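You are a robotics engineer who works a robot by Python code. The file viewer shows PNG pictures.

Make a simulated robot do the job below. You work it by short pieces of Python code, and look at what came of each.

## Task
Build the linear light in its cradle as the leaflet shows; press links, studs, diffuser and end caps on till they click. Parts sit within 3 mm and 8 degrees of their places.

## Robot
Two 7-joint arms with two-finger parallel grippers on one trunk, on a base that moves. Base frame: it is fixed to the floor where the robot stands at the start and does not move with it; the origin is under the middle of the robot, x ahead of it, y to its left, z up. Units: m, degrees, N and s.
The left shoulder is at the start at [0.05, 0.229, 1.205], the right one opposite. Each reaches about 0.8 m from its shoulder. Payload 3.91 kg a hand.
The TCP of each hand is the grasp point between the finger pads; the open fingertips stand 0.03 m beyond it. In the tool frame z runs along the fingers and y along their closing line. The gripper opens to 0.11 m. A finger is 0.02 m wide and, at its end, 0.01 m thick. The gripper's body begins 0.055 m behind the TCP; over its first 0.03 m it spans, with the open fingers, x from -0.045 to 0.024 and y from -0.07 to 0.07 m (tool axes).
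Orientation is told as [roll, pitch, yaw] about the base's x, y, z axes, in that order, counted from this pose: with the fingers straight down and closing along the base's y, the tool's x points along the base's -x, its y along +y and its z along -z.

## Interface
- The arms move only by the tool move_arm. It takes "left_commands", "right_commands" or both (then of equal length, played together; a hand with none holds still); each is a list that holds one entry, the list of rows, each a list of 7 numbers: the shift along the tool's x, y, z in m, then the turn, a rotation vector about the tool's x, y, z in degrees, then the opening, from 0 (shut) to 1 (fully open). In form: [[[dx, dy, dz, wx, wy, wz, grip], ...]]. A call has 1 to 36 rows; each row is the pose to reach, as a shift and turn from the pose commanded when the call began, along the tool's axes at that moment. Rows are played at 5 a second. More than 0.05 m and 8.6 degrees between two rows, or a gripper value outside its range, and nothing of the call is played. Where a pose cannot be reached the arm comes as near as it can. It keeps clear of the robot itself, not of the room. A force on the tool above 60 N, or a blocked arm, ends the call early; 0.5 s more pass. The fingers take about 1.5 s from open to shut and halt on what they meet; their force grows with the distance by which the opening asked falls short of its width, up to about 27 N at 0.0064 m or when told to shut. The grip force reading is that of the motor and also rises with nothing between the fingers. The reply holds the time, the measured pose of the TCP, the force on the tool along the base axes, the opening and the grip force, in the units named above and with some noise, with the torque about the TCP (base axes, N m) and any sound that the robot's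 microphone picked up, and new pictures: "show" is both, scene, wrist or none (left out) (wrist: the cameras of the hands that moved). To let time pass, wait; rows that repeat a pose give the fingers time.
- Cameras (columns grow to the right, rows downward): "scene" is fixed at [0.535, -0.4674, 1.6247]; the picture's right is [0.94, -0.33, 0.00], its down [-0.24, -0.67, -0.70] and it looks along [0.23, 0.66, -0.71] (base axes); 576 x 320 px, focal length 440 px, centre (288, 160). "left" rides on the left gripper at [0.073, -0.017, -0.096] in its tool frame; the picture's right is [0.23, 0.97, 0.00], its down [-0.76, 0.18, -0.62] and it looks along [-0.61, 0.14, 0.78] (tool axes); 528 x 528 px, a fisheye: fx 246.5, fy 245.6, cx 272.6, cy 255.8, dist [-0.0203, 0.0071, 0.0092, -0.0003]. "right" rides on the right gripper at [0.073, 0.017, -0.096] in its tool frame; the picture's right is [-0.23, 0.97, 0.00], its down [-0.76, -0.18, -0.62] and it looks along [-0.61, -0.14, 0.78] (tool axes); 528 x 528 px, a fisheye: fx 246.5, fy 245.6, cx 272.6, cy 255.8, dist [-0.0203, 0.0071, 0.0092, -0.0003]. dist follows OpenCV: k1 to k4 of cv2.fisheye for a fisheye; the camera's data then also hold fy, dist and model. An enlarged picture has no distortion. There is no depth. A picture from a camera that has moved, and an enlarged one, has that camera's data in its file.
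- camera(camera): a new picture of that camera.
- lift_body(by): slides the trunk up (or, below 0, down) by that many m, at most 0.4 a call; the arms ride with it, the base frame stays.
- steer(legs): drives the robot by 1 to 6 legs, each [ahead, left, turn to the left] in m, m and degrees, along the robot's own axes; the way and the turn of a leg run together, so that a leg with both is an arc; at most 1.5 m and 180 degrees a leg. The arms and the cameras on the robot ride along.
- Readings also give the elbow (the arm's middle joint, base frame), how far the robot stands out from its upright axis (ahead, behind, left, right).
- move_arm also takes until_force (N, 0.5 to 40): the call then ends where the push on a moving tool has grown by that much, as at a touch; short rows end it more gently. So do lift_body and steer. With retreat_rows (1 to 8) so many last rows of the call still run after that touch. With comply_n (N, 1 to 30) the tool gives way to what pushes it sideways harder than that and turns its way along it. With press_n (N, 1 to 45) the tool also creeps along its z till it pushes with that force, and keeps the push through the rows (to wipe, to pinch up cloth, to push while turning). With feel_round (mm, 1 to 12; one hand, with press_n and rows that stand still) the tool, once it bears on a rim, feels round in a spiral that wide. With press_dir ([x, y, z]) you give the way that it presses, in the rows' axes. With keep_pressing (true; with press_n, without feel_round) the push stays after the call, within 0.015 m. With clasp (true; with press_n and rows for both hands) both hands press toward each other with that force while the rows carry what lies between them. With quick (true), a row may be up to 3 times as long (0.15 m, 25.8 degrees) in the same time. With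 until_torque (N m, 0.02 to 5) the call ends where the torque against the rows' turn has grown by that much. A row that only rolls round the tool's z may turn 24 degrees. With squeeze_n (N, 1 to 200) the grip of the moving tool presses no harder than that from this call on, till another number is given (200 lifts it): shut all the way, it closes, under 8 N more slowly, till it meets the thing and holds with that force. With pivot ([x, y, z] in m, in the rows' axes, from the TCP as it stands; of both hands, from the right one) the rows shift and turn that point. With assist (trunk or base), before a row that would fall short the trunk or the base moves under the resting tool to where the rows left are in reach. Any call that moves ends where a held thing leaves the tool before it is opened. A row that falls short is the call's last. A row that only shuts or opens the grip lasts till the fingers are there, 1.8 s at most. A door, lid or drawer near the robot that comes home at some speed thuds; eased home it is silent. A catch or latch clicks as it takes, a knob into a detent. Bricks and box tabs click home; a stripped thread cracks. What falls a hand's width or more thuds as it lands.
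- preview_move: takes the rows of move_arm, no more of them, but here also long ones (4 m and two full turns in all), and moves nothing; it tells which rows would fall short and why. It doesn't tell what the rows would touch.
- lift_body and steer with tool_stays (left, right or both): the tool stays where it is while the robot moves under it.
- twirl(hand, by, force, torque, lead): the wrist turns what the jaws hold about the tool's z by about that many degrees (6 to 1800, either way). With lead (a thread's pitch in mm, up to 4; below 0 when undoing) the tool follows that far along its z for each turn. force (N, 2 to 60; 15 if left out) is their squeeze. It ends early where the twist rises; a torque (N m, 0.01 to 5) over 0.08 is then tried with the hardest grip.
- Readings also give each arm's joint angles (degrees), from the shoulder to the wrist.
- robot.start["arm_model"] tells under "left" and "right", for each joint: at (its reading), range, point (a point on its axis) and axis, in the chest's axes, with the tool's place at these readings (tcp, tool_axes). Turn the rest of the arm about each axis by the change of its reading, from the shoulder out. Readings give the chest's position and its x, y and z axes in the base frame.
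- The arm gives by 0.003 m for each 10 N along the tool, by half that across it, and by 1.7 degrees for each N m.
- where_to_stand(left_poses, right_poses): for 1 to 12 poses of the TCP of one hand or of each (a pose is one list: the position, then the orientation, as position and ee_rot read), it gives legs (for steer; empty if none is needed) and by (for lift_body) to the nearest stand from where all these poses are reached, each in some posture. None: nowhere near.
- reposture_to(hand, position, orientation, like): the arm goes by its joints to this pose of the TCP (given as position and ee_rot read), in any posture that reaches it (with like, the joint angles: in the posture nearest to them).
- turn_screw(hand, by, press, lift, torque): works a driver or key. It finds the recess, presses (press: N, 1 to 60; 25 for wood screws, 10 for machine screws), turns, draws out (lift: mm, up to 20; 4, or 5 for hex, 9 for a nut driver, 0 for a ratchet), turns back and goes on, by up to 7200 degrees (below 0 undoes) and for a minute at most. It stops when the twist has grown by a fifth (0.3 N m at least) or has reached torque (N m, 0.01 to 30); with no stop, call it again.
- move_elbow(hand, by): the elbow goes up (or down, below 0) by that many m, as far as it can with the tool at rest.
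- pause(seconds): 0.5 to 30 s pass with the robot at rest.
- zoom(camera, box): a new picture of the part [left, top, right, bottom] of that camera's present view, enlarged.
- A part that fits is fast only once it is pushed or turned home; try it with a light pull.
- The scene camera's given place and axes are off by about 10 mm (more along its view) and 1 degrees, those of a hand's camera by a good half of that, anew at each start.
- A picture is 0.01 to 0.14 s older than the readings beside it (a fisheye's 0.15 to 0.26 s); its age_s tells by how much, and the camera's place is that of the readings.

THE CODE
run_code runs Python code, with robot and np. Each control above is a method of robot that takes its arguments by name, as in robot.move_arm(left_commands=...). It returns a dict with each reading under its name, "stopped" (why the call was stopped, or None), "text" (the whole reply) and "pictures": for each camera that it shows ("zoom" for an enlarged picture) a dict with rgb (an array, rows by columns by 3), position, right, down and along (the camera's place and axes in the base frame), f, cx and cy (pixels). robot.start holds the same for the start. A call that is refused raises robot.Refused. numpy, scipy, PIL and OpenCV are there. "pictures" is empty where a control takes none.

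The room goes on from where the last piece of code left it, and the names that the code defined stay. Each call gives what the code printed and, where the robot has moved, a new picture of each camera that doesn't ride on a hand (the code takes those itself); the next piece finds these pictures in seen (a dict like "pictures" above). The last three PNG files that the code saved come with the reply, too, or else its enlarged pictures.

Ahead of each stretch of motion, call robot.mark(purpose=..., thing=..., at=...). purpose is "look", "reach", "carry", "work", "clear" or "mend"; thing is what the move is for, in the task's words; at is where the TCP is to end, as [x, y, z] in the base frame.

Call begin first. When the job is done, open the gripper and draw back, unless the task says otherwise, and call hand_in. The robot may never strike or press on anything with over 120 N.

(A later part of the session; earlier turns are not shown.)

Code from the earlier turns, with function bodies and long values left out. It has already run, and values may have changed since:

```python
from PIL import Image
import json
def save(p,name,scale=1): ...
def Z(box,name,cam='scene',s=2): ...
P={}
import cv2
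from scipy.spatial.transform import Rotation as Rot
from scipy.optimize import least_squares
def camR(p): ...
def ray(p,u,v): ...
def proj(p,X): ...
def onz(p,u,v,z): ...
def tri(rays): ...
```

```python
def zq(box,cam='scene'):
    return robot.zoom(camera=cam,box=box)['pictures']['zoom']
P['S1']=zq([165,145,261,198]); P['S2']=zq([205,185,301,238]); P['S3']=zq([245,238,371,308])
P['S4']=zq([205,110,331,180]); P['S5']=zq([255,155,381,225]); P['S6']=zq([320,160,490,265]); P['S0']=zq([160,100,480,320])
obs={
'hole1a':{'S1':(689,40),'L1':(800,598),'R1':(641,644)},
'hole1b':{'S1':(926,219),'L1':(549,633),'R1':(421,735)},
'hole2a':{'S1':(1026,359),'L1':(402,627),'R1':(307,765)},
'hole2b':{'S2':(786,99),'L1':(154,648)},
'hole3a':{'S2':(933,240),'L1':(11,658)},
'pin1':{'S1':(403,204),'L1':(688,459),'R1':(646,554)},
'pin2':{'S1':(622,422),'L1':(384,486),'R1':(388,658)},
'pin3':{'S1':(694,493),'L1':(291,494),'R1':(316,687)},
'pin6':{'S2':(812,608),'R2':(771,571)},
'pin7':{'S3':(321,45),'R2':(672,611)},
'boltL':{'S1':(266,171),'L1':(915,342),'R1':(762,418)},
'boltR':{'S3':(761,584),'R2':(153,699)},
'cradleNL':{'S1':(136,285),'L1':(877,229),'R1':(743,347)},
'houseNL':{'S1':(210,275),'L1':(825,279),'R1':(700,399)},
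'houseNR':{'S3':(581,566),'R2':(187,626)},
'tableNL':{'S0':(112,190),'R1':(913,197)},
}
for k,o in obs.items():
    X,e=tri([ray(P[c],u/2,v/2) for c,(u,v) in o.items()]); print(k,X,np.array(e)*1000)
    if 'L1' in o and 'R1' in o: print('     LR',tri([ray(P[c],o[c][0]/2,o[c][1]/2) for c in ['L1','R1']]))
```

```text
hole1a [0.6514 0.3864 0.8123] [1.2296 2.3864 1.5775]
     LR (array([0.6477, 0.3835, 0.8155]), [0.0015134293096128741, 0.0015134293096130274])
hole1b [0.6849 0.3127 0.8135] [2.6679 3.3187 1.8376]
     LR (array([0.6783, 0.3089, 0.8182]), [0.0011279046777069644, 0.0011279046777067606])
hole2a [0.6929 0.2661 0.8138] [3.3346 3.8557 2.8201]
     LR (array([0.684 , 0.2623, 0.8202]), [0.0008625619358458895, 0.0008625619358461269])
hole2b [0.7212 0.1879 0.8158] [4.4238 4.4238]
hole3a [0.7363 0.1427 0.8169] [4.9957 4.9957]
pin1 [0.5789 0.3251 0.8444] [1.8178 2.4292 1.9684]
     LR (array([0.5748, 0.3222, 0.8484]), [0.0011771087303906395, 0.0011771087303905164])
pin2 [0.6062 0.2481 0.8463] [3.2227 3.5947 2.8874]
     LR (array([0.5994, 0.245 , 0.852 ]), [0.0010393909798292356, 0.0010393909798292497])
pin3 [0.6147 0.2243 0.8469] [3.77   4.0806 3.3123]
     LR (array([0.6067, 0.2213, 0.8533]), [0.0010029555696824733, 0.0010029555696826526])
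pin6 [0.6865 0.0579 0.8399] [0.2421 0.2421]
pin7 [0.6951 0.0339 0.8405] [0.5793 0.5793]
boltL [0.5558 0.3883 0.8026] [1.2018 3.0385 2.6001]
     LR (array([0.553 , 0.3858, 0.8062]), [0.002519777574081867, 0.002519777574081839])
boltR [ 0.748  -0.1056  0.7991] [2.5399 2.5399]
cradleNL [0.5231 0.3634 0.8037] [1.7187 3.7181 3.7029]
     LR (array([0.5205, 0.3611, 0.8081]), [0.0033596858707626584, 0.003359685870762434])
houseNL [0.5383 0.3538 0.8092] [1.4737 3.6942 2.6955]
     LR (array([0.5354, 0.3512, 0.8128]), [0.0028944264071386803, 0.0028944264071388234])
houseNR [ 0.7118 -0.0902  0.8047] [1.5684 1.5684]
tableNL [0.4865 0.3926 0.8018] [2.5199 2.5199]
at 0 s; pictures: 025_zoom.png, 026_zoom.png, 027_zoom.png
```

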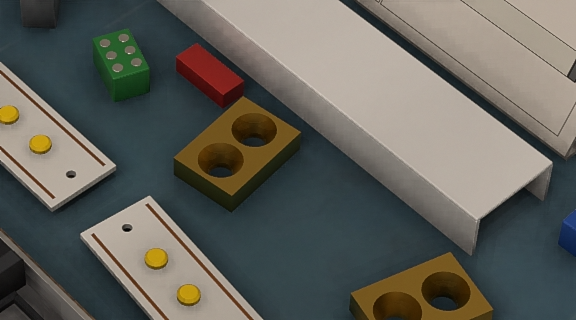

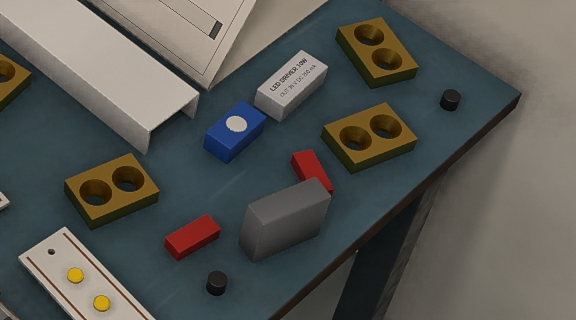

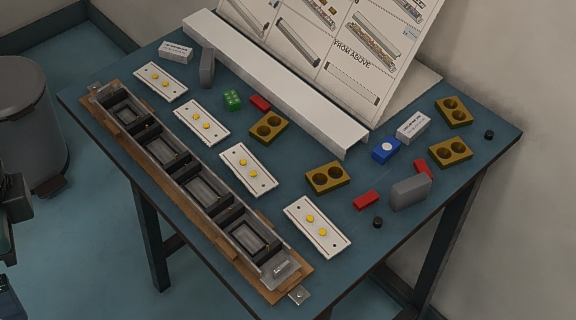

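```python
ZT=0.80
def S(c,u,v,z): return onz(P[c],u/2,v/2,z)
bl=S('S1',266,171,ZT+0.004); br=S('S3',761,584,ZT+0.004); print(bl,br)
pins=[S('S1',403,204,.843),S('S1',622,422,.843),S('S1',694,493,.843),S('S2',457,256,.843),S('S2',538,336,.843),S('S2',812,608,.843),S('S3',321,45,.843),S('S3',556,280,.843)]
pins=np.array(pins); print(pins, np.linalg.norm(np.diff(pins,axis=0),axis=1))
C0=pins.mean(0); d=pins[0]-pins[-1]; TH=np.arctan2(d[1],d[0])-np.pi/2; print(C0,np.degrees(TH))
def toW(X,C=None,th=None):
    C=C0 if C is None else C; th=TH if th is None else th
    X=np.array(X,float); dx=X[...,0]-C[0]; dy=X[...,1]-C[1]
    return np.stack([dx*np.cos(th)+dy*np.sin(th),-dx*np.sin(th)+dy*np.cos(th),X[...,2]],-1)
def frW(W,C=None,th=None):
    C=C0 if C is None else C; th=TH if th is None else th
    W=np.array(W,float)
    return np.stack([C[0]+W[...,0]*np.cos(th)-W[...,1]*np.sin(th),C[1]+W[...,0]*np.sin(th)+W[...,1]*np.cos(th),W[...,2]],-1)
def ortho(p,z,ar,br_,res,fr=None):
    fr=fr or frW
    a=np.arange(ar[1],ar[0],-res)-res/2; b=np.arange(br_[1],br_[0],-res)-res/2
    B,A=np.meshgrid(b,a); X=fr(np.stack([A,B,np.full_like(A,z)],-1)).reshape(-1,3)
    uv=proj(p,X).reshape(A.shape+(2,)).astype(np.float32)-0.5
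    return cv2.remap(np.asarray(p['rgb']).astype(np.uint8),uv[...,0],uv[...,1],cv2.INTER_CUBIC)
im=ortho(P['S0'],0.815,(-0.1,0.4),(-0.35,0.35),0.0005)
for a in np.arange(-0.1,0.41,0.05):
    y=int((0.4-a)/0.0005); cv2.line(im,(0,y),(1400,y),(255,255,255),1); cv2.putText(im,'%.2f'%a,(2,y-2),0,0.5,(255,255,0),1)
for b in np.arange(-0.35,0.36,0.05):
    x=int((0.35-b)/0.0005); cv2.line(im,(x,0),(x,1000),(255,255,255),1); cv2.putText(im,'%.2f'%b,(x+2,14),0,0.5,(255,255,0),1)
Image.fromarray(im).save('o.png')
```

```text
[0.5568 0.3863 0.804 ] [ 0.7483 -0.1054  0.804 ]
[[ 0.5808  0.3266  0.843 ]
 [ 0.6098  0.252   0.843 ]
 [ 0.6188  0.2289  0.843 ]
 [ 0.6477  0.1542  0.843 ]
 [ 0.6568  0.1308  0.843 ]
 [ 0.6859  0.0561  0.843 ]
 [ 0.6949  0.033   0.843 ]
 [ 0.7238 -0.0421  0.843 ]] [0.0801 0.0248 0.0801 0.0251 0.0802 0.0247 0.0805]
[0.6523 0.1424 0.843 ] 21.1969828485902
at 0 s; pictures: o.png
```

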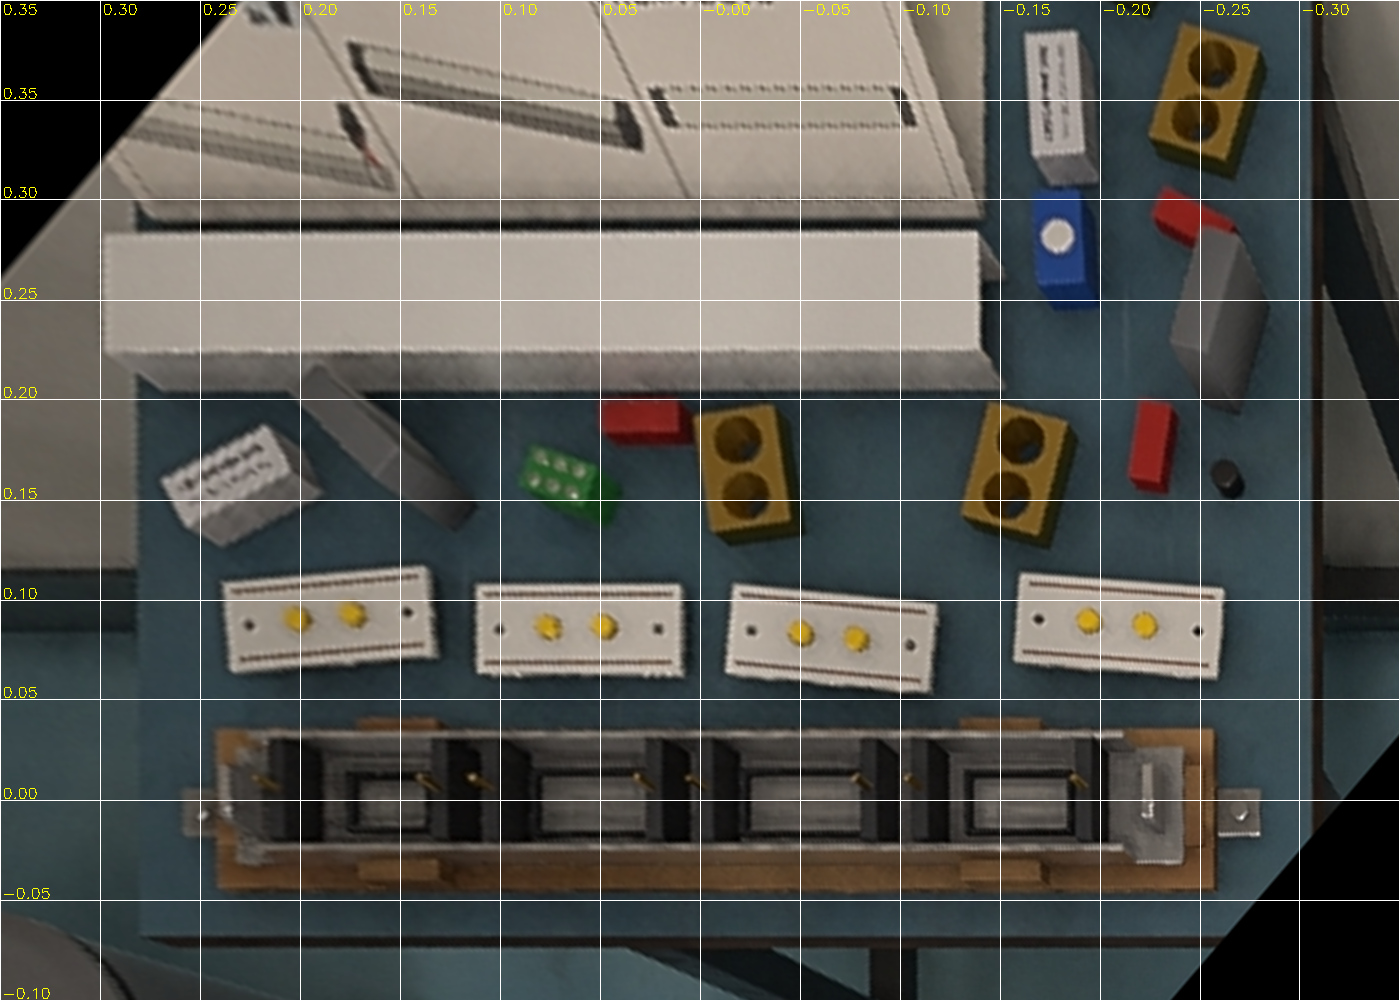

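```python
def boxfit(cam,top,bot,z0=ZT,H=None):
    # top: list of up to 4 corners in order (None if unseen); bot: dict idx->(u,v)
    p=P[cam]
    def h_res(h):
        r=[]
        for i,(u,v) in bot.items():
            r+=list((S(cam,*top[i],z0+h[0])-S(cam,u,v,z0))[:2])
        return r
    h=least_squares(h_res,[0.02]).x[0] if H is None else H
    T=toW(np.array([S(cam,*t,z0+h) for t in top]))[:,:2]
    c=T.mean(0); e1=(T[1]-T[0]+T[2]-T[3])/2; e2=(T[3]-T[0]+T[2]-T[1])/2
    if np.linalg.norm(e2)>np.linalg.norm(e1): e1,e2=e2,e1
    ang=(np.degrees(np.arctan2(e1[1],e1[0]))+90)%180-90
    return dict(c=c,L=np.linalg.norm(e1),W=np.linalg.norm(e2),H=h,ang=ang)
parts={
'green':boxfit('S5',[(186,77),(257,58),(298,138),(226,158)],{3:(230,203),2:(298,182)}),
'drv1':boxfit('S4',[(273,166),(452,214),(417,267),(236,219)],{2:(420,313),3:(241,265)}),
'cap1':boxfit('S4',[(517,208),(584,211),(558,346),(493,343)],{3:(503,465),2:(568,466)}),
'link1':boxfit('S5',[(352,114),(392,87),(487,161),(446,189)],{3:(446,215)}),
'ref1':boxfit('S5',[(348,317),(486,193),(601,265),(463,391)],{3:(463,423)}),
'blue':boxfit('S6',[(412,264),(485,202),(532,234),(458,297)],{3:(453,328)}),
'drv2':boxfit('S6',[(513,180),(604,100),(656,132),(565,214)],{3:(559,243)}),
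'ref2':boxfit('S6',[(129,361),(262,306),(319,381),(184,441)],{3:(184,460)}),
'ref3':boxfit('S6',[(646,253),(772,205),(835,278),(709,330)],{3:(704,349)}),
'ref4':boxfit('S6',[(676,55),(764,34),(836,134),(747,157)],{3:(742,177)}),
'link2':boxfit('S6',[(330,476),(415,428),(441,457),(356,506)],{3:(355,521)}),
'link3':boxfit('S6',[(584,306),(623,298),(666,380),(627,389)],{},H=0.012),
'cap2':boxfit('S6',[(497,408),(631,354),(663,392),(527,447)],{3:(506,525),2:(638,470)}),
'board1':boxfit('S4',[(78,368),(193,294),(424,469),(309,547)],{},H=0.013),
'board4':boxfit('S0',[(566,421),(610,391),(702,485),(658,516)],{},H=0.013),
'diff':boxfit('S0',[(364,41),(414,15),(738,263),(691,300)],{3:(687,319),2:(734,286)}),
}
for k,v in parts.items(): print(k,v['c'].round(4),'L %.1f W %.1f H %.1f ang %.1f'%(v['L']*1e3,v['W']*1e3,v['H']*1e3,v['ang']))
print('studs',toW(S('S6',434,556,ZT+.012)),toW(S('S6',902,190,ZT+.012)))
# housing
def hfit(cam,t,b,zb):
    f=lambda h:(S(cam,*t,h[0])-S(cam,*b,zb))[:2]
    h=least_squares(f,[zb+.02]).x[0]; return toW(S(cam,*t,h))
print('cradle top',hfit('S3',(850,432),(847,447),ZT))
for z in (0.806,0.808,0.81):
  print(z,'floor corners',toW(S('S3',581,566,z)),toW(S('S3',772,410,z)),toW(S('S1',210,275,z)))
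  print(' wall top',hfit('S3',(512,452),(512,490),z),hfit('S3',(697,304),(695,340),z),' rib',hfit('S3',(648,262),(646,302),z),' tab',hfit('S3',(603,455),(601,496),z))
  print(' pockets',[toW(S('S1',u,v,z))[:2] for u,v in [(440,402),(532,346),(527,492)]],[toW(S('S2',u,v,z))[:2] for u,v in [(207,183),(318,119),(527,515),(640,440)]],[toW(S('S3',u,v,z))[:2] for u,v in [(333,204),(413,141),(460,336),(545,273)]])
```

```text
green [0.1603 0.0687] L 33.0 W 21.1 H 18.1 ang 69.8
drv1 [0.1602 0.2333] L 59.4 W 25.3 H 18.7 ang -61.9
cap1 [0.1689 0.1491] L 56.5 W 18.8 H 48.3 ang 44.3
link1 [0.1947 0.0333] L 38.3 W 15.6 H 10.6 ang -88.6
ref1 [ 0.167  -0.0201] L 58.5 W 39.6 H 13.1 ang 8.5
blue [ 0.2786 -0.1806] L 45.6 W 22.3 H 18.7 ang 2.2
drv2 [ 0.3508 -0.1783] L 61.9 W 24.8 H 17.4 ang 3.3
ref2 [ 0.1677 -0.1556] L 59.0 W 39.9 H 11.7 ang -14.0
ref3 [ 0.3566 -0.2511] L 60.0 W 40.5 H 11.5 ang -16.3
ref4 [ 0.4355 -0.2002] L 58.7 W 41.2 H 11.9 ang 65.3
link2 [ 0.183  -0.2228] L 40.0 W 15.0 H 9.2 ang -8.7
link3 [ 0.2922 -0.2453] L 39.8 W 16.1 H 12.0 ang 61.6
cap2 [ 0.2324 -0.2631] L 57.4 W 18.5 H 47.7 ang -16.4
board1 [0.0917 0.1872] L 102.0 W 43.1 H 13.0 ang -85.4
board4 [ 0.0889 -0.2084] L 100.7 W 43.1 H 13.0 ang 86.5
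diff [0.2457 0.0695] L 428.7 W 60.1 H 27.0 ang -89.9
studs [ 0.1655 -0.2603  0.812 ] [ 0.4367 -0.2697  0.812 ]
cradle top [ 0.0391 -0.2538  0.8068]
0.806 floor corners [-0.0277 -0.2379  0.806 ] [ 0.0301 -0.2383  0.806 ] [-0.0273  0.2407  0.806 ]
 wall top [-0.0274 -0.2145  0.8229] [ 0.0289 -0.214   0.8216]  rib [ 0.0271 -0.1998  0.8233]  tab [-0.0134 -0.2284  0.8242]
 pockets [array([-0.0101,  0.1775]), array([0.0134, 0.1784]), array([-0.0102,  0.1446])] [array([-0.0112,  0.0857]), array([0.0153, 0.0848]), array([-0.0117, -0.0207]), array([ 0.0153, -0.0208])] [array([-0.0104, -0.1336]), array([ 0.0149, -0.1329]), array([-0.0107, -0.1787]), array([ 0.0148, -0.1793])]
0.808 floor corners [-0.0284 -0.2386  0.808 ] [ 0.0292 -0.239   0.808 ] [-0.0281  0.2389  0.808 ]
 wall top [-0.0281 -0.2152  0.8249] [ 0.028  -0.2148  0.8236]  rib [ 0.0262 -0.2005  0.8252]  tab [-0.0141 -0.2291  0.8262]
 pockets [array([-0.0109,  0.1758]), array([0.0125, 0.1766]), array([-0.011,  0.143])] [array([-0.012 ,  0.0842]), array([0.0145, 0.0833]), array([-0.0125, -0.0219]), array([ 0.0144, -0.022 ])] [array([-0.0112, -0.1345]), array([ 0.0141, -0.1338]), array([-0.0115, -0.1796]), array([ 0.014 , -0.1802])]
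0.81 floor corners [-0.0292 -0.2393  0.81  ] [ 0.0283 -0.2397  0.81  ] [-0.0288  0.237   0.81  ]
 wall top [-0.0288 -0.216   0.8268] [ 0.0271 -0.2156  0.8255]  rib [ 0.0254 -0.2013  0.8272]  tab [-0.0149 -0.2299  0.8281]
 pockets [array([-0.0117,  0.1741]), array([0.0117, 0.1749]), array([-0.0118,  0.1414])] [array([-0.0128,  0.0827]), array([0.0136, 0.0818]), array([-0.0133, -0.0231]), array([ 0.0136, -0.0233])] [array([-0.012 , -0.1355]), array([ 0.0132, -0.1348]), array([-0.0123, -0.1804]), array([ 0.0132, -0.181 ])]
at 0 s; pictures: none, as the robot has not moved
```

```python
P['S7']=zq([265,5,445,195])
bl_=toW(S('S7',293,345,ZT+0.002)); br_=toW(S('S7',655,618,ZT+0.002)); print('leaflet bottom',bl_,br_)
def onb(cam,u,v,b):
    o,d=ray(P[cam],u/2,v/2); o2=toW(o); d2=toW(o+d)-o2; return o2+d2*(b-o2[1])/d2[1]
print('top',onb('S7',424,12,bl_[1]),onb('S7',864,241,br_[1]))
print('stand rear',toW(S('S7',818,498,ZT)))
print('table corners',toW(S('S0',1045,266,ZT)),toW(S('S0',112,190,ZT)))
print('left toe',tri([ray(P['left0'],527/2,76/2),ray(P['right0'],605/2,76/2)]))
print('right toe',tri([ray(P['left0'],402/2,60/2),ray(P['right0'],484/2,100/2)]))
print('left knee',tri([ray(P['left0'],505/2,58/2),ray(P['right0'],665/2,58/2)]))
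print('table leg feet',toW(onz(P['left0'],375/2,329/2,0)),toW(onz(P['left0'],585/2,298/2,0)), 'other',toW(onz(P['right0'],217/2,408/2,0)), 'bin',toW(onz(P['left0'],775/2,272/2,0.03)))
print('robot now in W',toW([0,0,0]))
th=np.degrees(TH)
def pose(a,b,z,yaw): return list(frW([a,b,z]))+[0,0,(yaw+th+180)%360-180]
L=[pose(0.16,0.233,0.836,118),pose(0.169,0.149,0.86,44),pose(0,0.229,0.87,90),pose(0,0.05,0.84,90),pose(0.2457,0.07,0.84,90),pose(0,0,0.86,90)]
Rr=[pose(0.437,-0.27,0.833,-90),pose(0.4355,-0.2,0.833,-115),pose(0,-0.2,0.86,-90),pose(0,-0.05,0.86,-90)]
for kw in (dict(left_poses=L),dict(right_poses=Rr),dict(left_poses=L,right_poses=Rr)):
    r=robot.where_to_stand(**kw); print(r['text'])
```

```text
leaflet bottom [0.3039 0.2878 0.802 ] [ 0.3038 -0.1324  0.802 ]
top [0.4488 0.2878 1.0659] [ 0.4508 -0.1324  1.0659]
stand rear [ 0.4994 -0.1324  0.8   ]
table corners [ 0.4896 -0.3028  0.8   ] [-0.064   0.2914  0.8   ]
left toe (array([0.1037, 0.1295, 0.0074]), [0.010779476463399645, 0.010779476463399624])
right toe (array([ 0.1128, -0.1282,  0.0613]), [0.010556430595590674, 0.010556430595590742])
left knee (array([0.1803, 0.1365, 0.4757]), [0.00947431088991338, 0.009474310889913367])
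table leg feet [ 0.0107 -0.2734  0.    ] [0.0219 0.2478 0.    ] other [-0.4943 -1.1771  0.    ] bin [-0.0285  0.714   0.03  ]
robot now in W [-0.6597  0.1031  0.    ]
legs: [[0.375, 0.0, 0.0]]
by: 0.0
legs: [[0.525, -0.375, 0.0], [0.0, 0.0, 90.0]]
by: -0.2
legs: None
by: None
at 0 s; pictures: scene, 028_zoom.png
```

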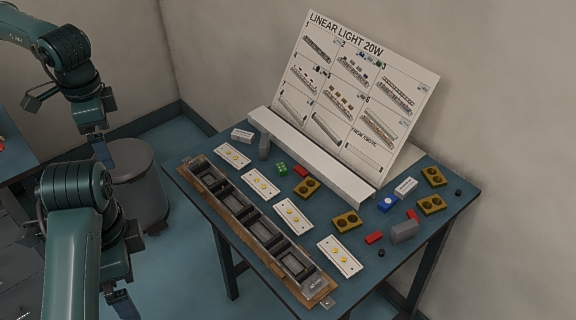

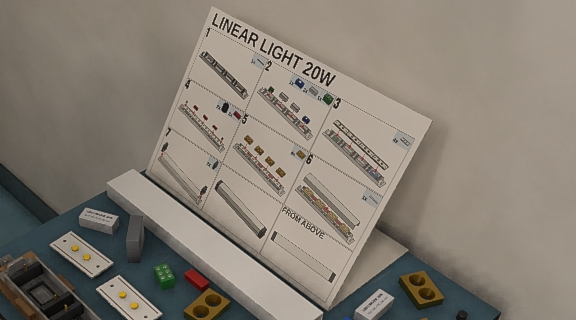

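```python
AM={h:{k:np.array(v,float) for k,v in robot.start['arm_model'][h].items()} for h in('left','right')}
R0=np.diag([-1.,1.,-1.])
def Rtool(rpy): return Rot.from_euler('xyz',rpy,degrees=True).as_matrix()@R0
def rpy_of(R): return Rot.from_matrix(R@R0.T).as_euler('xyz',degrees=True)
def rod(ax,t):
    K=np.array([[0,-ax[2],ax[1]],[ax[2],0,-ax[0]],[-ax[1],ax[0],0]]); return np.eye(3)+np.sin(t)*K+(1-np.cos(t))*K@K
def fk(h,q,jac=False):
    m=AM[h]; R=np.eye(3); t=np.zeros(3); pts=[]; axs=[]
    for i in range(7):
        ax=m['axis'][i]/np.linalg.norm(m['axis'][i]); pts.append(R@m['point'][i]+t); axs.append(R@ax)
        Ri=rod(ax,np.radians(q[i]-m['at'][i])); t=R@(m['point'][i]-Ri@m['point'][i])+t; R=R@Ri
    p=R@m['tcp']+t; Rt=R@m['tool_axes'].T
    if jac:
        J=np.array([np.r_[np.cross(a,p-x),a] for a,x in zip(axs,pts)]).T
        return p,Rt,J,pts
    return p,Rt
def ik(h,p,R,q0,it=150,marg=3):
    m=AM[h]; lo=m['range'][:,0]+marg; hi=m['range'][:,1]-marg; q=np.clip(np.array(q0,float),lo,hi)
    for _ in range(it):
        pp,RR,J,pts=fk(h,q,True); e=np.r_[p-pp,0.3*Rot.from_matrix(R@RR.T).as_rotvec()]
        if np.linalg.norm(e)<3e-4: break
        J=J.copy(); J[3:]*=0.3
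        for _ in range(3):
            dq=J.T@np.linalg.solve(J@J.T+1e-4*np.eye(6),e)
            bad=((q<=lo)&(dq<0))|((q>=hi)&(dq>0))
            if not bad.any(): break
            J[:,bad]=0
        dq=np.degrees(dq); dq*=min(1,15/np.abs(dq).max()); q=np.clip(q+dq,lo,hi)
    return q,np.linalg.norm(e),pts[3]
def relpose(stand,a,b,z,yaw,lean=0):
    sa,sb,sh,sz=stand; c,s=np.cos(np.radians(sh)),np.sin(np.radians(sh))
    p=np.array([(a-sa)*c+(b-sb)*s,-(a-sa)*s+(b-sb)*c,z-sz])
    return p,Rtool([0,-lean,yaw-sh])
print(Rtool([0,-30,0])[:,2])
def test(stand,h,a,b,z,yaw,lean=0):
    p,R=relpose(stand,a,b,z,yaw,lean); best=None
    for j7 in (-120,0,120):
        q0=AM[h]['at'].copy(); q0[6]=j7
        q,e,el=ik(h,p,R,q0)
        if best is None or e<best[1]-3e-4: best=(q,e,el)
    return best
T={'green':('left',.16,.069,.838,70,0),'drv1':('left',.16,.233,.838,118,0),'cap1':('left',.169,.149,.86,44,0),'diffL':('left',.246,.07,.84,90,0),'diffR':('right',.246,.07,.84,-90,0),
'hL.229':('left',0,.229,.87,90,0),'hL.05':('left',0,.05,.846,90,0),'hL.16':('left',0,.16,.846,90,0),'hL-.05':('left',0,-.05,.846,90,0),
'blue':('right',.279,-.181,.838,2,0),'drv2':('right',.345,-.178,.838,3,28),'stud2':('right',.437,-.27,.833,-60,0),'ref4':('right',.4355,-.2,.833,-115,0),'ref3':('right',.357,-.251,.833,-16,0),
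'hR-.229':('right',0,-.229,.87,-90,0),'hR-.2':('right',0,-.2,.862,-90,0),'hR-.16':('right',0,-.16,.846,-90,0),'hR-.05t':('right',0,-.05,.846,-90,28),'hR.2':('right',0,.2,.862,-90,0),'hR.05':('right',0,.05,.862,-90,0)}
for stand in [(-.33,0,0,1.205),(-.33,-.05,10,1.15),(-.31,-.17,35,1.15),(-.32,-.35,55,1.15)]:
    print('stand',stand)
    for k,t in T.items():
        q,e,el=test(stand,*t); print('  %-8s err %.3f'%(k,e),q.round(0),el.round(2))
```

```text
[ 0.5    0.    -0.866]
stand (-0.33, 0, 0, 1.205)
  green    err 0.000 [  73.   19.  -98.   78. -103.   74.  -48.] [ 0.34  0.31 -0.09]
  drv1     err 0.000 [  73.   42.  -97.   86. -102.   71.  -16.] [ 0.28  0.42 -0.07]
  cap1     err 0.000 [  76.   31.  -98.   84. -100.   74.  -81.] [ 0.32  0.37 -0.07]
  diffL    err 0.000 [ 74.   7. -95.  46. -97.  74. -49.] [ 0.35  0.25 -0.09]
  diffR    err 0.018 [  71.  -20.  -90.   17. -101.   73.  -52.] [ 0.32 -0.1  -0.09]
  hL.229   err 0.000 [  73.   61. -102.  125. -113.   74.  -21.] [ 0.21  0.49 -0.05]
  hL.05    err 0.000 [  69.   25. -101.  112. -115.   79.    1.] [ 0.32  0.34 -0.11]
  hL.16    err 0.000 [  70.   46. -102.  121. -117.   75.  -10.] [ 0.26  0.44 -0.08]
  hL-.05   err 0.000 [  70.    7. -101.   98. -112.   80.    5.] [ 0.34  0.25 -0.11]
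  blue     err 0.000 [  66.   14.  -71.   39. -114.   80. -158.] [ 0.33 -0.28 -0.12]
  drv2     err 0.000 [  62.   18.  -70.   48. -131.   55. -149.] [ 0.32 -0.31 -0.14]
  stud2    err 0.116 [  73.   14.  -86.   22.  -97.   68. -112.] [ 0.35 -0.24 -0.09]
  ref4     err 0.120 [  71.    7.  -70.   20. -117.   74.  -53.] [ 0.35 -0.21 -0.08]
  ref3     err 0.049 [  70.   11.  -73.   20. -110.   75. -156.] [ 0.35 -0.23 -0.09]
  hR-.229  err 0.000 [  39.   58.  -63.  125. -120.   90.  -29.] [ 0.17 -0.48 -0.13]
  hR-.2    err 0.000 [  39.   52.  -65.  124. -123.   92.  -25.] [ 0.19 -0.46 -0.15]
  hR-.16   err 0.000 [  39.   44.  -67.  121. -127.   94.  -22.] [ 0.2  -0.43 -0.18]
  hR-.05t  err 0.000 [  62.    9.  -97.   97. -118.  112.    2.] [ 0.32 -0.26 -0.15]
  hR.2     err 0.005 [  63.  -20.  -92.   67. -116.   87.   -2.] [ 0.3  -0.1  -0.14]
  hR.05    err 0.000 [  47.    6.  -76.  100. -132.  103.   -7.] [ 0.28 -0.24 -0.21]
stand (-0.33, -0.05, 10, 1.15)
  green    err 0.000 [ 79.  14. -97.  75. -98.  79. -58.] [ 0.35  0.28 -0.06]
  drv1     err 0.000 [ 79.  34. -96.  78. -97.  77. -27.] [ 0.31  0.39 -0.05]
  cap1     err 0.000 [ 82.  24. -96.  77. -95.  80. -92.] [ 0.34  0.34 -0.04]
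  diffL    err 0.000 [ 79.  -2. -94.  38. -94.  79. -59.] [ 0.35  0.2  -0.06]
  diffR    err 0.000 [  72.  -13.  -65.   25. -123.   85.  -44.] [ 0.34 -0.14 -0.09]
  hL.229   err 0.000 [  81.   57.  -98.  121. -102.   79.  -34.] [ 0.23  0.48 -0.03]
  hL.05    err 0.000 [  78.   24.  -99.  114. -106.   82.   -8.] [ 0.33  0.34 -0.07]
  hL.16    err 0.000 [  78.   44.  -99.  120. -106.   79.  -22.] [ 0.28  0.43 -0.05]
  hL-.05   err 0.000 [  77.    6.  -99.  103. -105.   83.   -1.] [ 0.35  0.24 -0.07]
  blue     err 0.000 [  66.   30.  -68.   63. -113.   89. -142.] [ 0.31 -0.37 -0.11]
  drv2     err 0.000 [  62.   33.  -68.   69. -133.   66. -135.] [ 0.29 -0.38 -0.12]
  stud2    err 0.073 [  76.   19.  -75.   20. -107.   79. -110.] [ 0.35 -0.28 -0.06]
  ref4     err 0.074 [  75.   13.  -65.   21. -117.   80.  -50.] [ 0.35 -0.25 -0.06]
  ref3     err 0.000 [  76.   12.  -66.    9. -113.   80. -158.] [ 0.35 -0.28 -0.07]
  hR-.229  err 0.000 [  41.   64.  -59.  137. -113.   95.  -14.] [ 0.16 -0.5  -0.11]
  hR-.2    err 0.000 [  42.   57.  -61.  135. -116.   98.  -10.] [ 0.18 -0.48 -0.13]
  hR-.16   err 0.000 [  42.   48.  -64.  131. -121.  101.   -6.] [ 0.21 -0.45 -0.16]
  hR-.05t  err 0.000 [  72.   11.  -97.  103. -103.  111.   15.] [ 0.34 -0.27 -0.1 ]
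  hR.2     err 0.000 [  64.  -20.  -79.   66. -121.   97.    1.] [ 0.31 -0.1  -0.12]
  hR.05    err 0.000 [  53.    6.  -72.  103. -125.  109.    5.] [ 0.3  -0.24 -0.18]
stand (-0.31, -0.17, 35, 1.15)
  green    err 0.000 [ 78.  -9. -96.  48. -96.  79. -88.] [ 0.35  0.16 -0.06]
  drv1     err 0.000 [ 79.  -3. -94.  27. -93.  79. -67.] [ 0.35  0.19 -0.06]
  cap1     err 0.000 [  81.   -5.  -95.   40.  -93.   81. -126.] [ 0.35  0.18 -0.05]
  diffL    err 0.046 [  75.  -20.  -81.   23. -109.   78.  -81.] [ 0.33  0.1  -0.06]
  diffR    err 0.000 [  65.   11.  -60.   52. -124.   92.  -22.] [ 0.33 -0.27 -0.12]
  hL.229   err 0.000 [ 83.  35. -96.  93. -97.  80. -66.] [ 0.31  0.39 -0.04]
  hL.05    err 0.000 [  79.   16.  -99.  102. -103.   81.  -38.] [ 0.35  0.3  -0.06]
  hL.16    err 0.000 [  80.   29.  -98.   98. -101.   79.  -55.] [ 0.33  0.36 -0.05]
  hL-.05   err 0.000 [  78.    1. -100.   99. -104.   82.  -25.] [ 0.35  0.22 -0.07]
  blue     err 0.000 [  54.   57.  -62.   90. -109.   87. -117.] [ 0.21 -0.48 -0.1 ]
  drv2     err 0.000 [  53.   58.  -67.   94. -136.   72. -109.] [ 0.2  -0.48 -0.1 ]
  stud2    err 0.000 [  65.   44.  -57.   37. -112.   84.  -96.] [ 0.27 -0.43 -0.09]
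  ref4     err 0.000 [  68.   34.  -54.   29. -119.   85.  -39.] [ 0.3  -0.39 -0.09]
  ref3     err 0.000 [  55.   58.  -60.   72. -107.   85. -119.] [ 0.2  -0.48 -0.09]
  hR-.229  err 0.043 [  11.   51.  -31.  141. -123.  112.    5.] [ 0.11 -0.46 -0.2 ]
  hR-.2    err 0.025 [  19.   49.  -42.  141. -125.  111.   12.] [ 0.13 -0.45 -0.2 ]
  hR-.16   err 0.000 [  36.   50.  -63.  140. -125.  102.   23.] [ 0.18 -0.46 -0.17]
  hR-.05t  err 0.000 [ 69.  17. -92. 102. -97. 110.  33.] [ 0.33 -0.3  -0.11]
  hR.2     err 0.000 [  63.  -14.  -67.   57. -129.   98.    8.] [ 0.32 -0.13 -0.13]
  hR.05    err 0.000 [  51.   11.  -66.  102. -126.  109.   21.] [ 0.3  -0.27 -0.19]
stand (-0.32, -0.35, 55, 1.15)
  green    err 0.080 [  76.  -20.  -83.   23. -108.   75. -119.] [ 0.33  0.1  -0.06]
  drv1     err 0.140 [ 80. -11. -97.  22. -89.  70. -83.] [ 0.33  0.11 -0.06]
  cap1     err 0.133 [  80.  -20.  -95.    5.  -90.   77. -159.] [ 0.34  0.14 -0.05]
  diffL    err 0.154 [  76.  -20.  -84.   24. -107.   70.  -96.] [ 0.33  0.1  -0.05]
  diffR    err 0.018 [  74.    8.  -61.   20. -121.   83.  -25.] [ 0.36 -0.22 -0.06]
  hL.229   err 0.022 [  82.   -5.  -95.   20.  -89.   80. -120.] [ 0.35  0.15 -0.05]
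  hL.05    err 0.000 [ 80.   2. -96.  62. -96.  79. -83.] [ 0.36  0.22 -0.06]
  hL.16    err 0.000 [  80.   -3.  -94.   33.  -93.   79. -108.] [ 0.35  0.19 -0.06]
  hL-.05   err 0.000 [ 79.  -2. -98.  75. -99.  80. -66.] [ 0.35  0.2  -0.06]
  blue     err 0.000 [  54.   59.  -60.   85. -108.   86. -106.] [ 0.2  -0.49 -0.1 ]
  drv2     err 0.000 [  54.   60.  -66.   88. -135.   77.  -97.] [ 0.19 -0.49 -0.09]
  stud2    err 0.000 [  59.   55.  -55.   44. -108.   84.  -81.] [ 0.22 -0.47 -0.09]
  ref4     err 0.000 [  69.   41.  -60.   25. -110.   82.  -29.] [ 0.28 -0.42 -0.08]
  ref3     err 0.000 [  52.   65.  -58.   73. -104.   82. -104.] [ 0.17 -0.5  -0.08]
  hR-.229  err 0.000 [  38.   54.  -57.  139. -118.  103.   38.] [ 0.18 -0.47 -0.15]
  hR-.2    err 0.000 [  39.   48.  -57.  133. -119.  104.   37.] [ 0.2  -0.45 -0.16]
  hR-.16   err 0.000 [  40.   41.  -58.  124. -123.  105.   34.] [ 0.22 -0.42 -0.18]
  hR-.05t  err 0.000 [ 71.  15. -86.  75. -95. 109.  27.] [ 0.34 -0.29 -0.1 ]
  hR.2     err 0.059 [  78.  -13.  -81.   20. -106.   82.    1.] [ 0.33 -0.1  -0.05]
  hR.05    err 0.000 [  59.    9.  -60.   74. -127.  102.   18.] [ 0.32 -0.26 -0.15]
at 0 s; pictures: none, as the robot has not moved
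```

```python
import time
SC=robot.start['pictures']['scene']
def scene_tile(X,w=96):
    u,v=proj(SC,X)[0]; h=w*320/576
    u=min(max(u,w/2),576-w/2); v=min(max(v,h/2),320-h/2)
    return robot.zoom(camera='scene',box=[float(u-w/2),float(v-h/2),float(u+w/2),float(v+h/2)])['pictures']['zoom']
t0=time.time(); TILE={}
for k,v in parts.items():
    if k!='diff': TILE[k]=scene_tile(frW([*v['c'],ZT+v['H']/2]))
for k,x in {'board2':(.082,.06,.813),'board3':(.08,-.065,.813),'stud1':(.1655,-.26,.81),'stud2':(.437,-.27,.81),'diffA':(.246,.27,.82),'diffB':(.246,-.13,.82)}.items(): TILE[k]=scene_tile(frW(x))
for i,b in enumerate([.21,.1575,.105,.0525,0,-.0525,-.105,-.1575,-.21]): TILE['h%d'%i]=scene_tile(frW([0,b,.825]))
print(time.time()-t0)
def mont(ps,name,cols=2,s=1):
    ims=[np.asarray(p['rgb'] if isinstance(p,dict) else p).astype(np.uint8) for p in ps]
    while len(ims)%cols: ims.append(np.zeros_like(ims[0]))
    im=np.vstack([np.hstack(ims[i:i+cols]) for i in range(0,len(ims),cols)])
    im=Image.fromarray(im)
    if s!=1: im=im.resize((int(im.width*s),int(im.height*s)),Image.LANCZOS)
    im.save(name)
mont([TILE[k] for k in ['board1','board2','board3','board4','h7','h8']],'m1.png')
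mont([TILE[k] for k in ['stud1','stud2','cap1','cap2','diffB','link3']],'m2.png')
P['L2']=Z([255,240,343,328],'z1.png','left',2)
```

```text
14.11619234085083
at 0 s; pictures: m1.png, m2.png, z1.png
```

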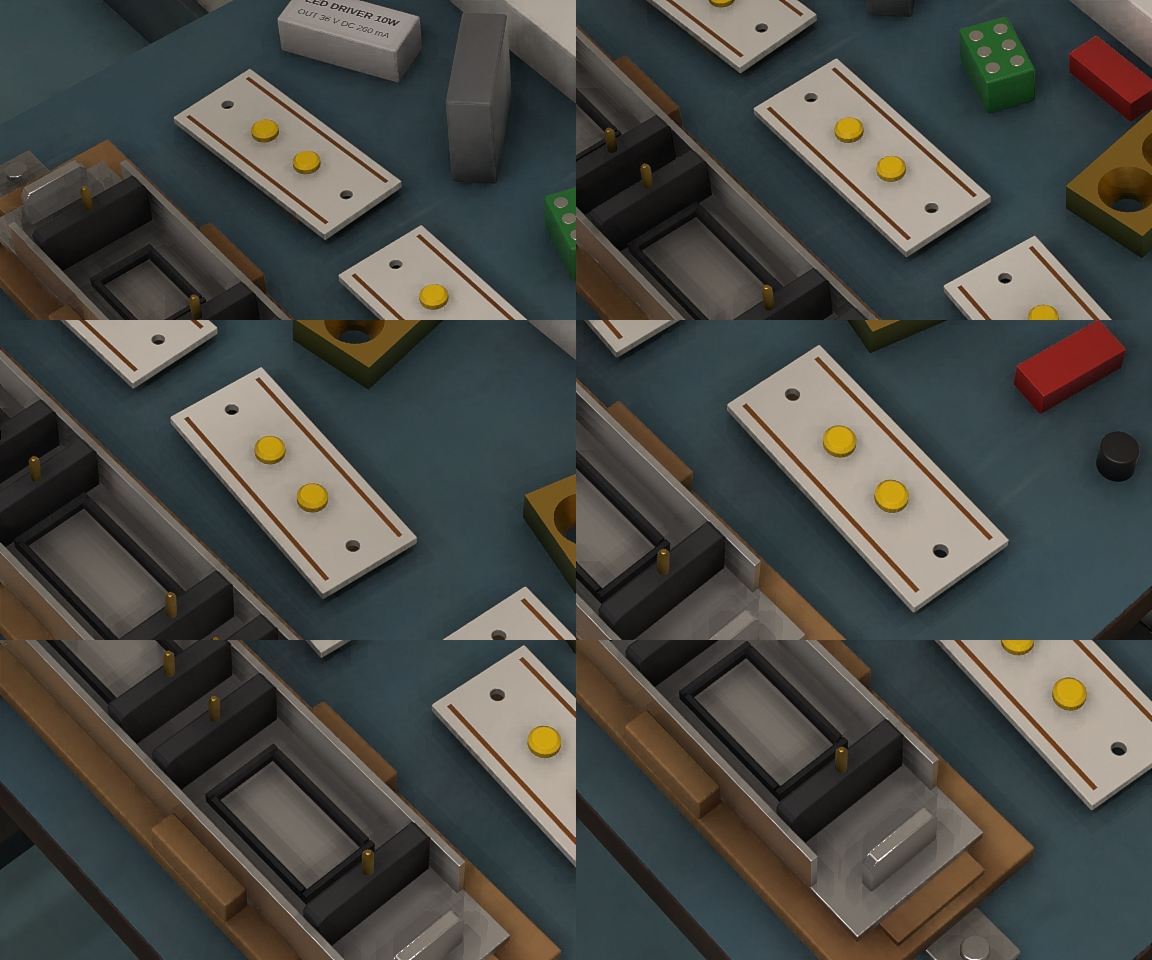

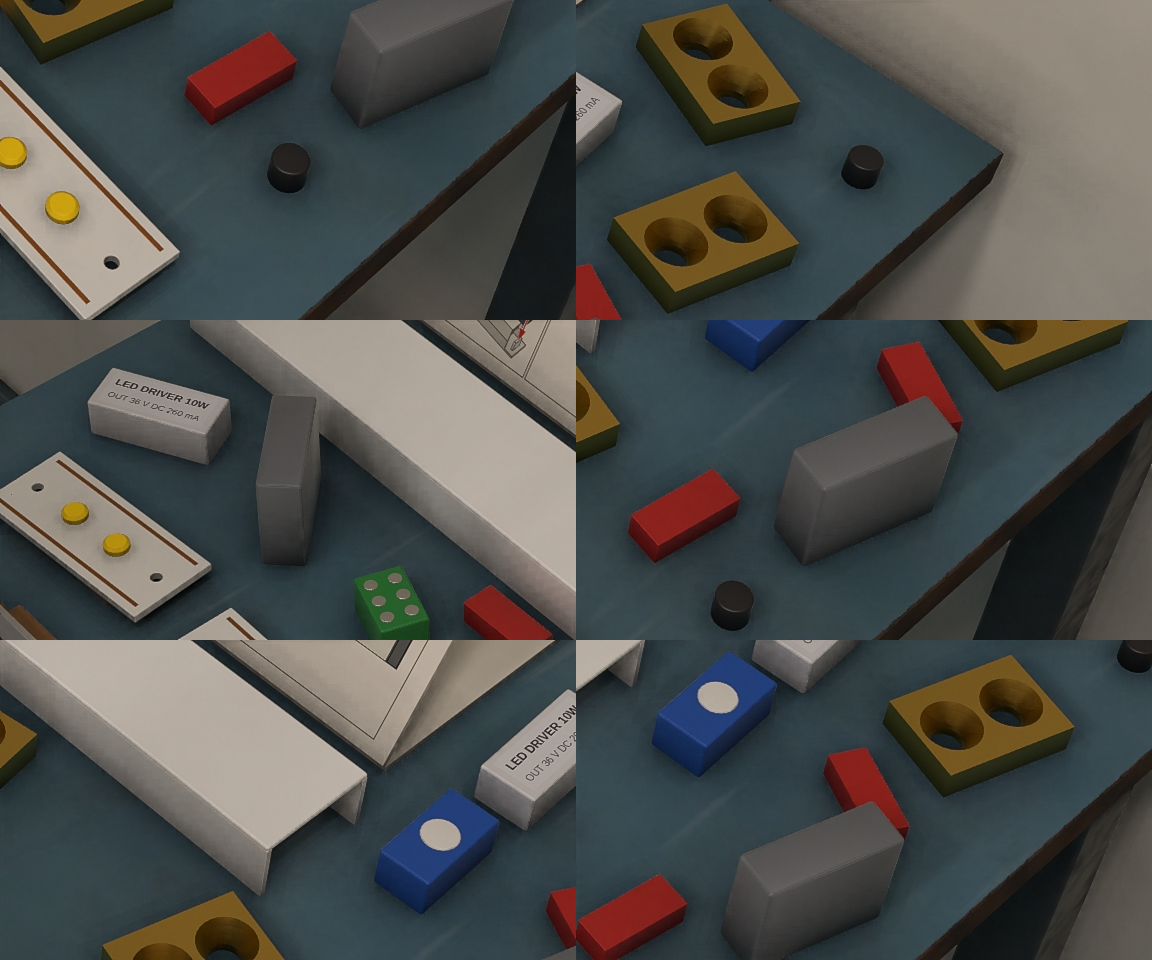

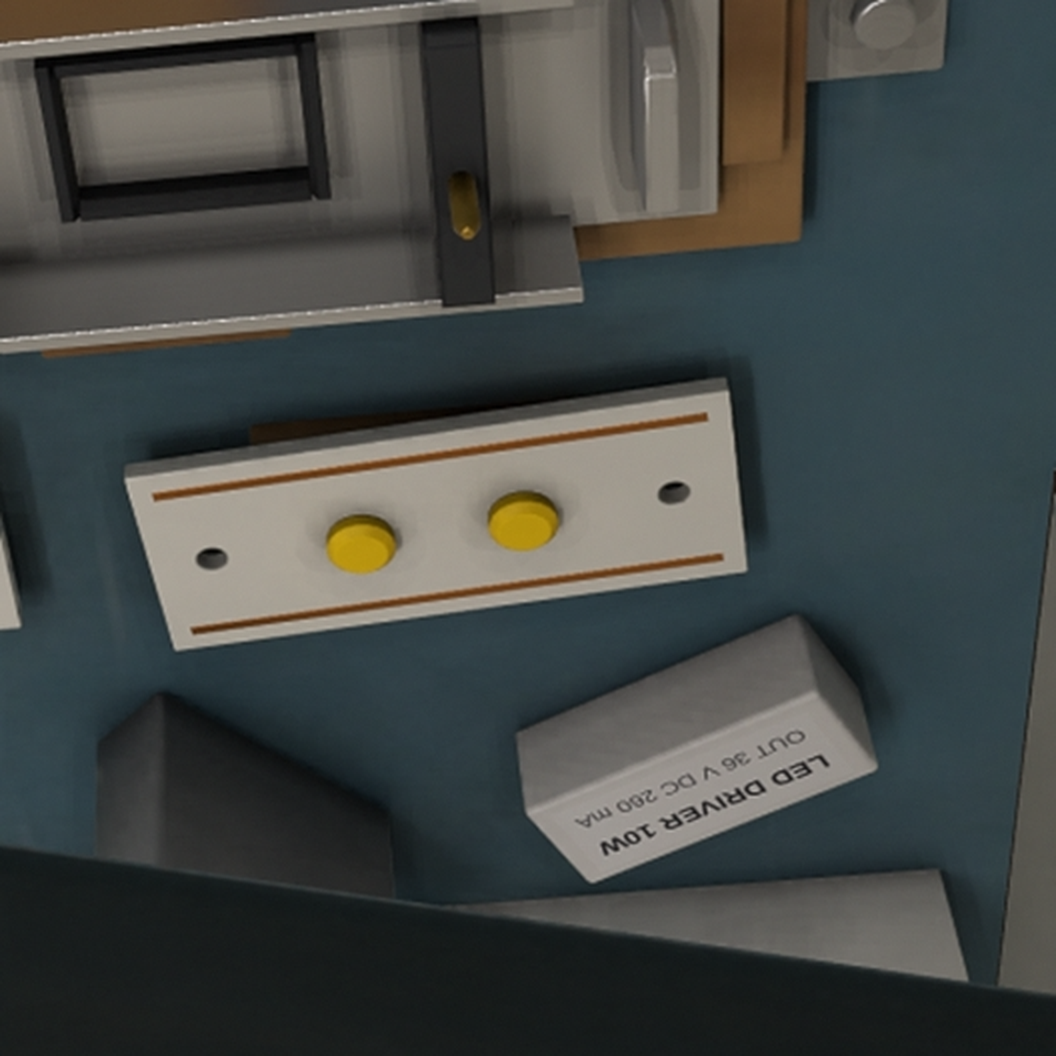

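```python
from scipy import ndimage as ndi
def blob(p,X,kind,search=0.012,dbg=None):
    img=np.asarray(p['rgb']).astype(np.float32); H,W=img.shape[:2]
    u,v=proj(p,X)[0]; dist=abs((np.array(X)-p['position'])@camR(p)[:,2]); ppm=p['f']/dist
    if (np.array(X)-p['position'])@camR(p)[:,2]<=0: return None
    rad={'hole':.0027,'led':.006,'pin':.007}[kind]
    r=int((search+2*rad)*ppm*1.3)+4
    x0,x1,y0,y1=max(0,int(u)-r),min(W,int(u)+r),max(0,int(v)-r),min(H,int(v)+r)
    if x1-x0<10 or y1-y0<10: return None
    c=img[y0:y1,x0:x1]; k=3
    c=cv2.resize(cv2.GaussianBlur(c,(0,0),0.6),None,fx=k,fy=k,interpolation=cv2.INTER_CUBIC)
    Rr,G,B=c[...,0],c[...,1],c[...,2]; Y=c.mean(2)
    if kind=='hole':
        w=np.percentile(Y,85); m=Y<0.76*w
    else:
        yl=(np.minimum(Rr,G*1.35)-B)/(Rr+G+B+40)
        m=(yl>(0.2 if kind=='led' else 0.13))&(G>0.58*Rr)
    m=ndi.binary_fill_holes(ndi.binary_closing(ndi.binary_opening(m,iterations=2),iterations=2))
    lab,n=ndi.label(m); best=None
    exp={'hole':np.pi*.0026**2*.75,'led':np.pi*.0055**2*.9,'pin':.004*.009}[kind]*(ppm*k)**2
    for i in range(1,n+1):
        ys,xs=np.nonzero(lab==i); A=len(xs)
        if A<0.35*exp or A>2.8*exp: continue
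        if xs.min()<4 or ys.min()<4 or xs.max()>m.shape[1]-5 or ys.max()>m.shape[0]-5: continue
        ev=np.linalg.eigvalsh(np.cov(xs,ys)); fill=A/(4*np.pi*np.sqrt(ev[0]*ev[1]))
        if fill<(0.965 if kind!='pin' else 0.9) or ev[1]/ev[0]>(5 if kind!='pin' else 30): continue
        cu,cv_=(xs.mean()+.5)/k+x0,(ys.mean()+.5)/k+y0; d=np.hypot(cu-u,cv_-v)
        if d<search*ppm*1.3 and (best is None or d<best[0]): best=(d,cu,cv_,A/exp)
    return None if best is None else best[1:3]
# nominal features in the scene camera's frame
FE={}
for i in range(8): FE['pin%d'%(i+1)]=np.r_[pins[i,:2],.837]
bd={1:((.0917,.1872),-85.4),2:((.0855,.0605),-90),3:((.0812,-.0655),84.6),4:((.0889,-.2084),86.5)}
for n,(c,an) in bd.items():
    d=np.array([np.cos(np.radians(an)),np.sin(np.radians(an))]); d*=np.sign(d[1])
    for s,nm in((1,'a'),(-1,'b')):
        FE['hole%d%s'%(n,nm)]=frW([*(np.array(c)+s*.04*d),.813]); FE['led%d%s'%(n,nm)]=frW([*(np.array(c)+s*.014*d),.815])
def kindof(k): return 'hole' if k[0]=='h' else 'led' if k[0]=='l' else 'pin'
def detect(p,search=0.009,keys=None,pc=None):
    out={}
    for k in (keys or FE):
        b=blob(pc or p,FE[k],kindof(k),search)
        if b is not None: out[k]=b
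    return out
def draw(p,det,extra=None):
    im=np.asarray(p['rgb']).astype(np.uint8).copy()
    for k,(u,v) in det.items():
        cv2.drawMarker(im,(int(u),int(v)),(255,0,255),cv2.MARKER_CROSS,7,1); cv2.putText(im,k,(int(u)+6,int(v)-6),0,0.35,(0,255,255),1)
    return im
OBS=[] # (cam, epoch, picture-geometry, detections)
ims=[]
for k in ['board1','board2','board3','board4','h1','h3','h5','h7']:
    d=detect(TILE[k],0.005); OBS.append(('scene',0,TILE[k],d)); ims.append(draw(TILE[k],d))
mont(ims,'m1.png')
def handzoom(cam,X,w=88,base=None):
    base=base or robot.camera(camera=cam)['pictures'][cam]
    u,v=proj(base,X)[0]; u=min(max(u,w/2),528-w/2); v=min(max(v,w/2),528-w/2)
    return robot.zoom(camera=cam,box=[float(u-w/2),float(v-w/2),float(u+w/2),float(v+w/2)])['pictures']['zoom']
ims=[]
for cam,bs in (('left',(.17,.05,-.05)),('right',(.17,.05,-.12))):
    for b in bs:
        p=handzoom(cam,frW([.04,b,.82]),96,P[cam+'0']); d=detect(p,0.008); OBS.append((cam,0,p,d)); ims.append(draw(p,d))
mont(ims,'m2.png',3)
```

```text
at 0 s; pictures: m1.png, m2.png
```

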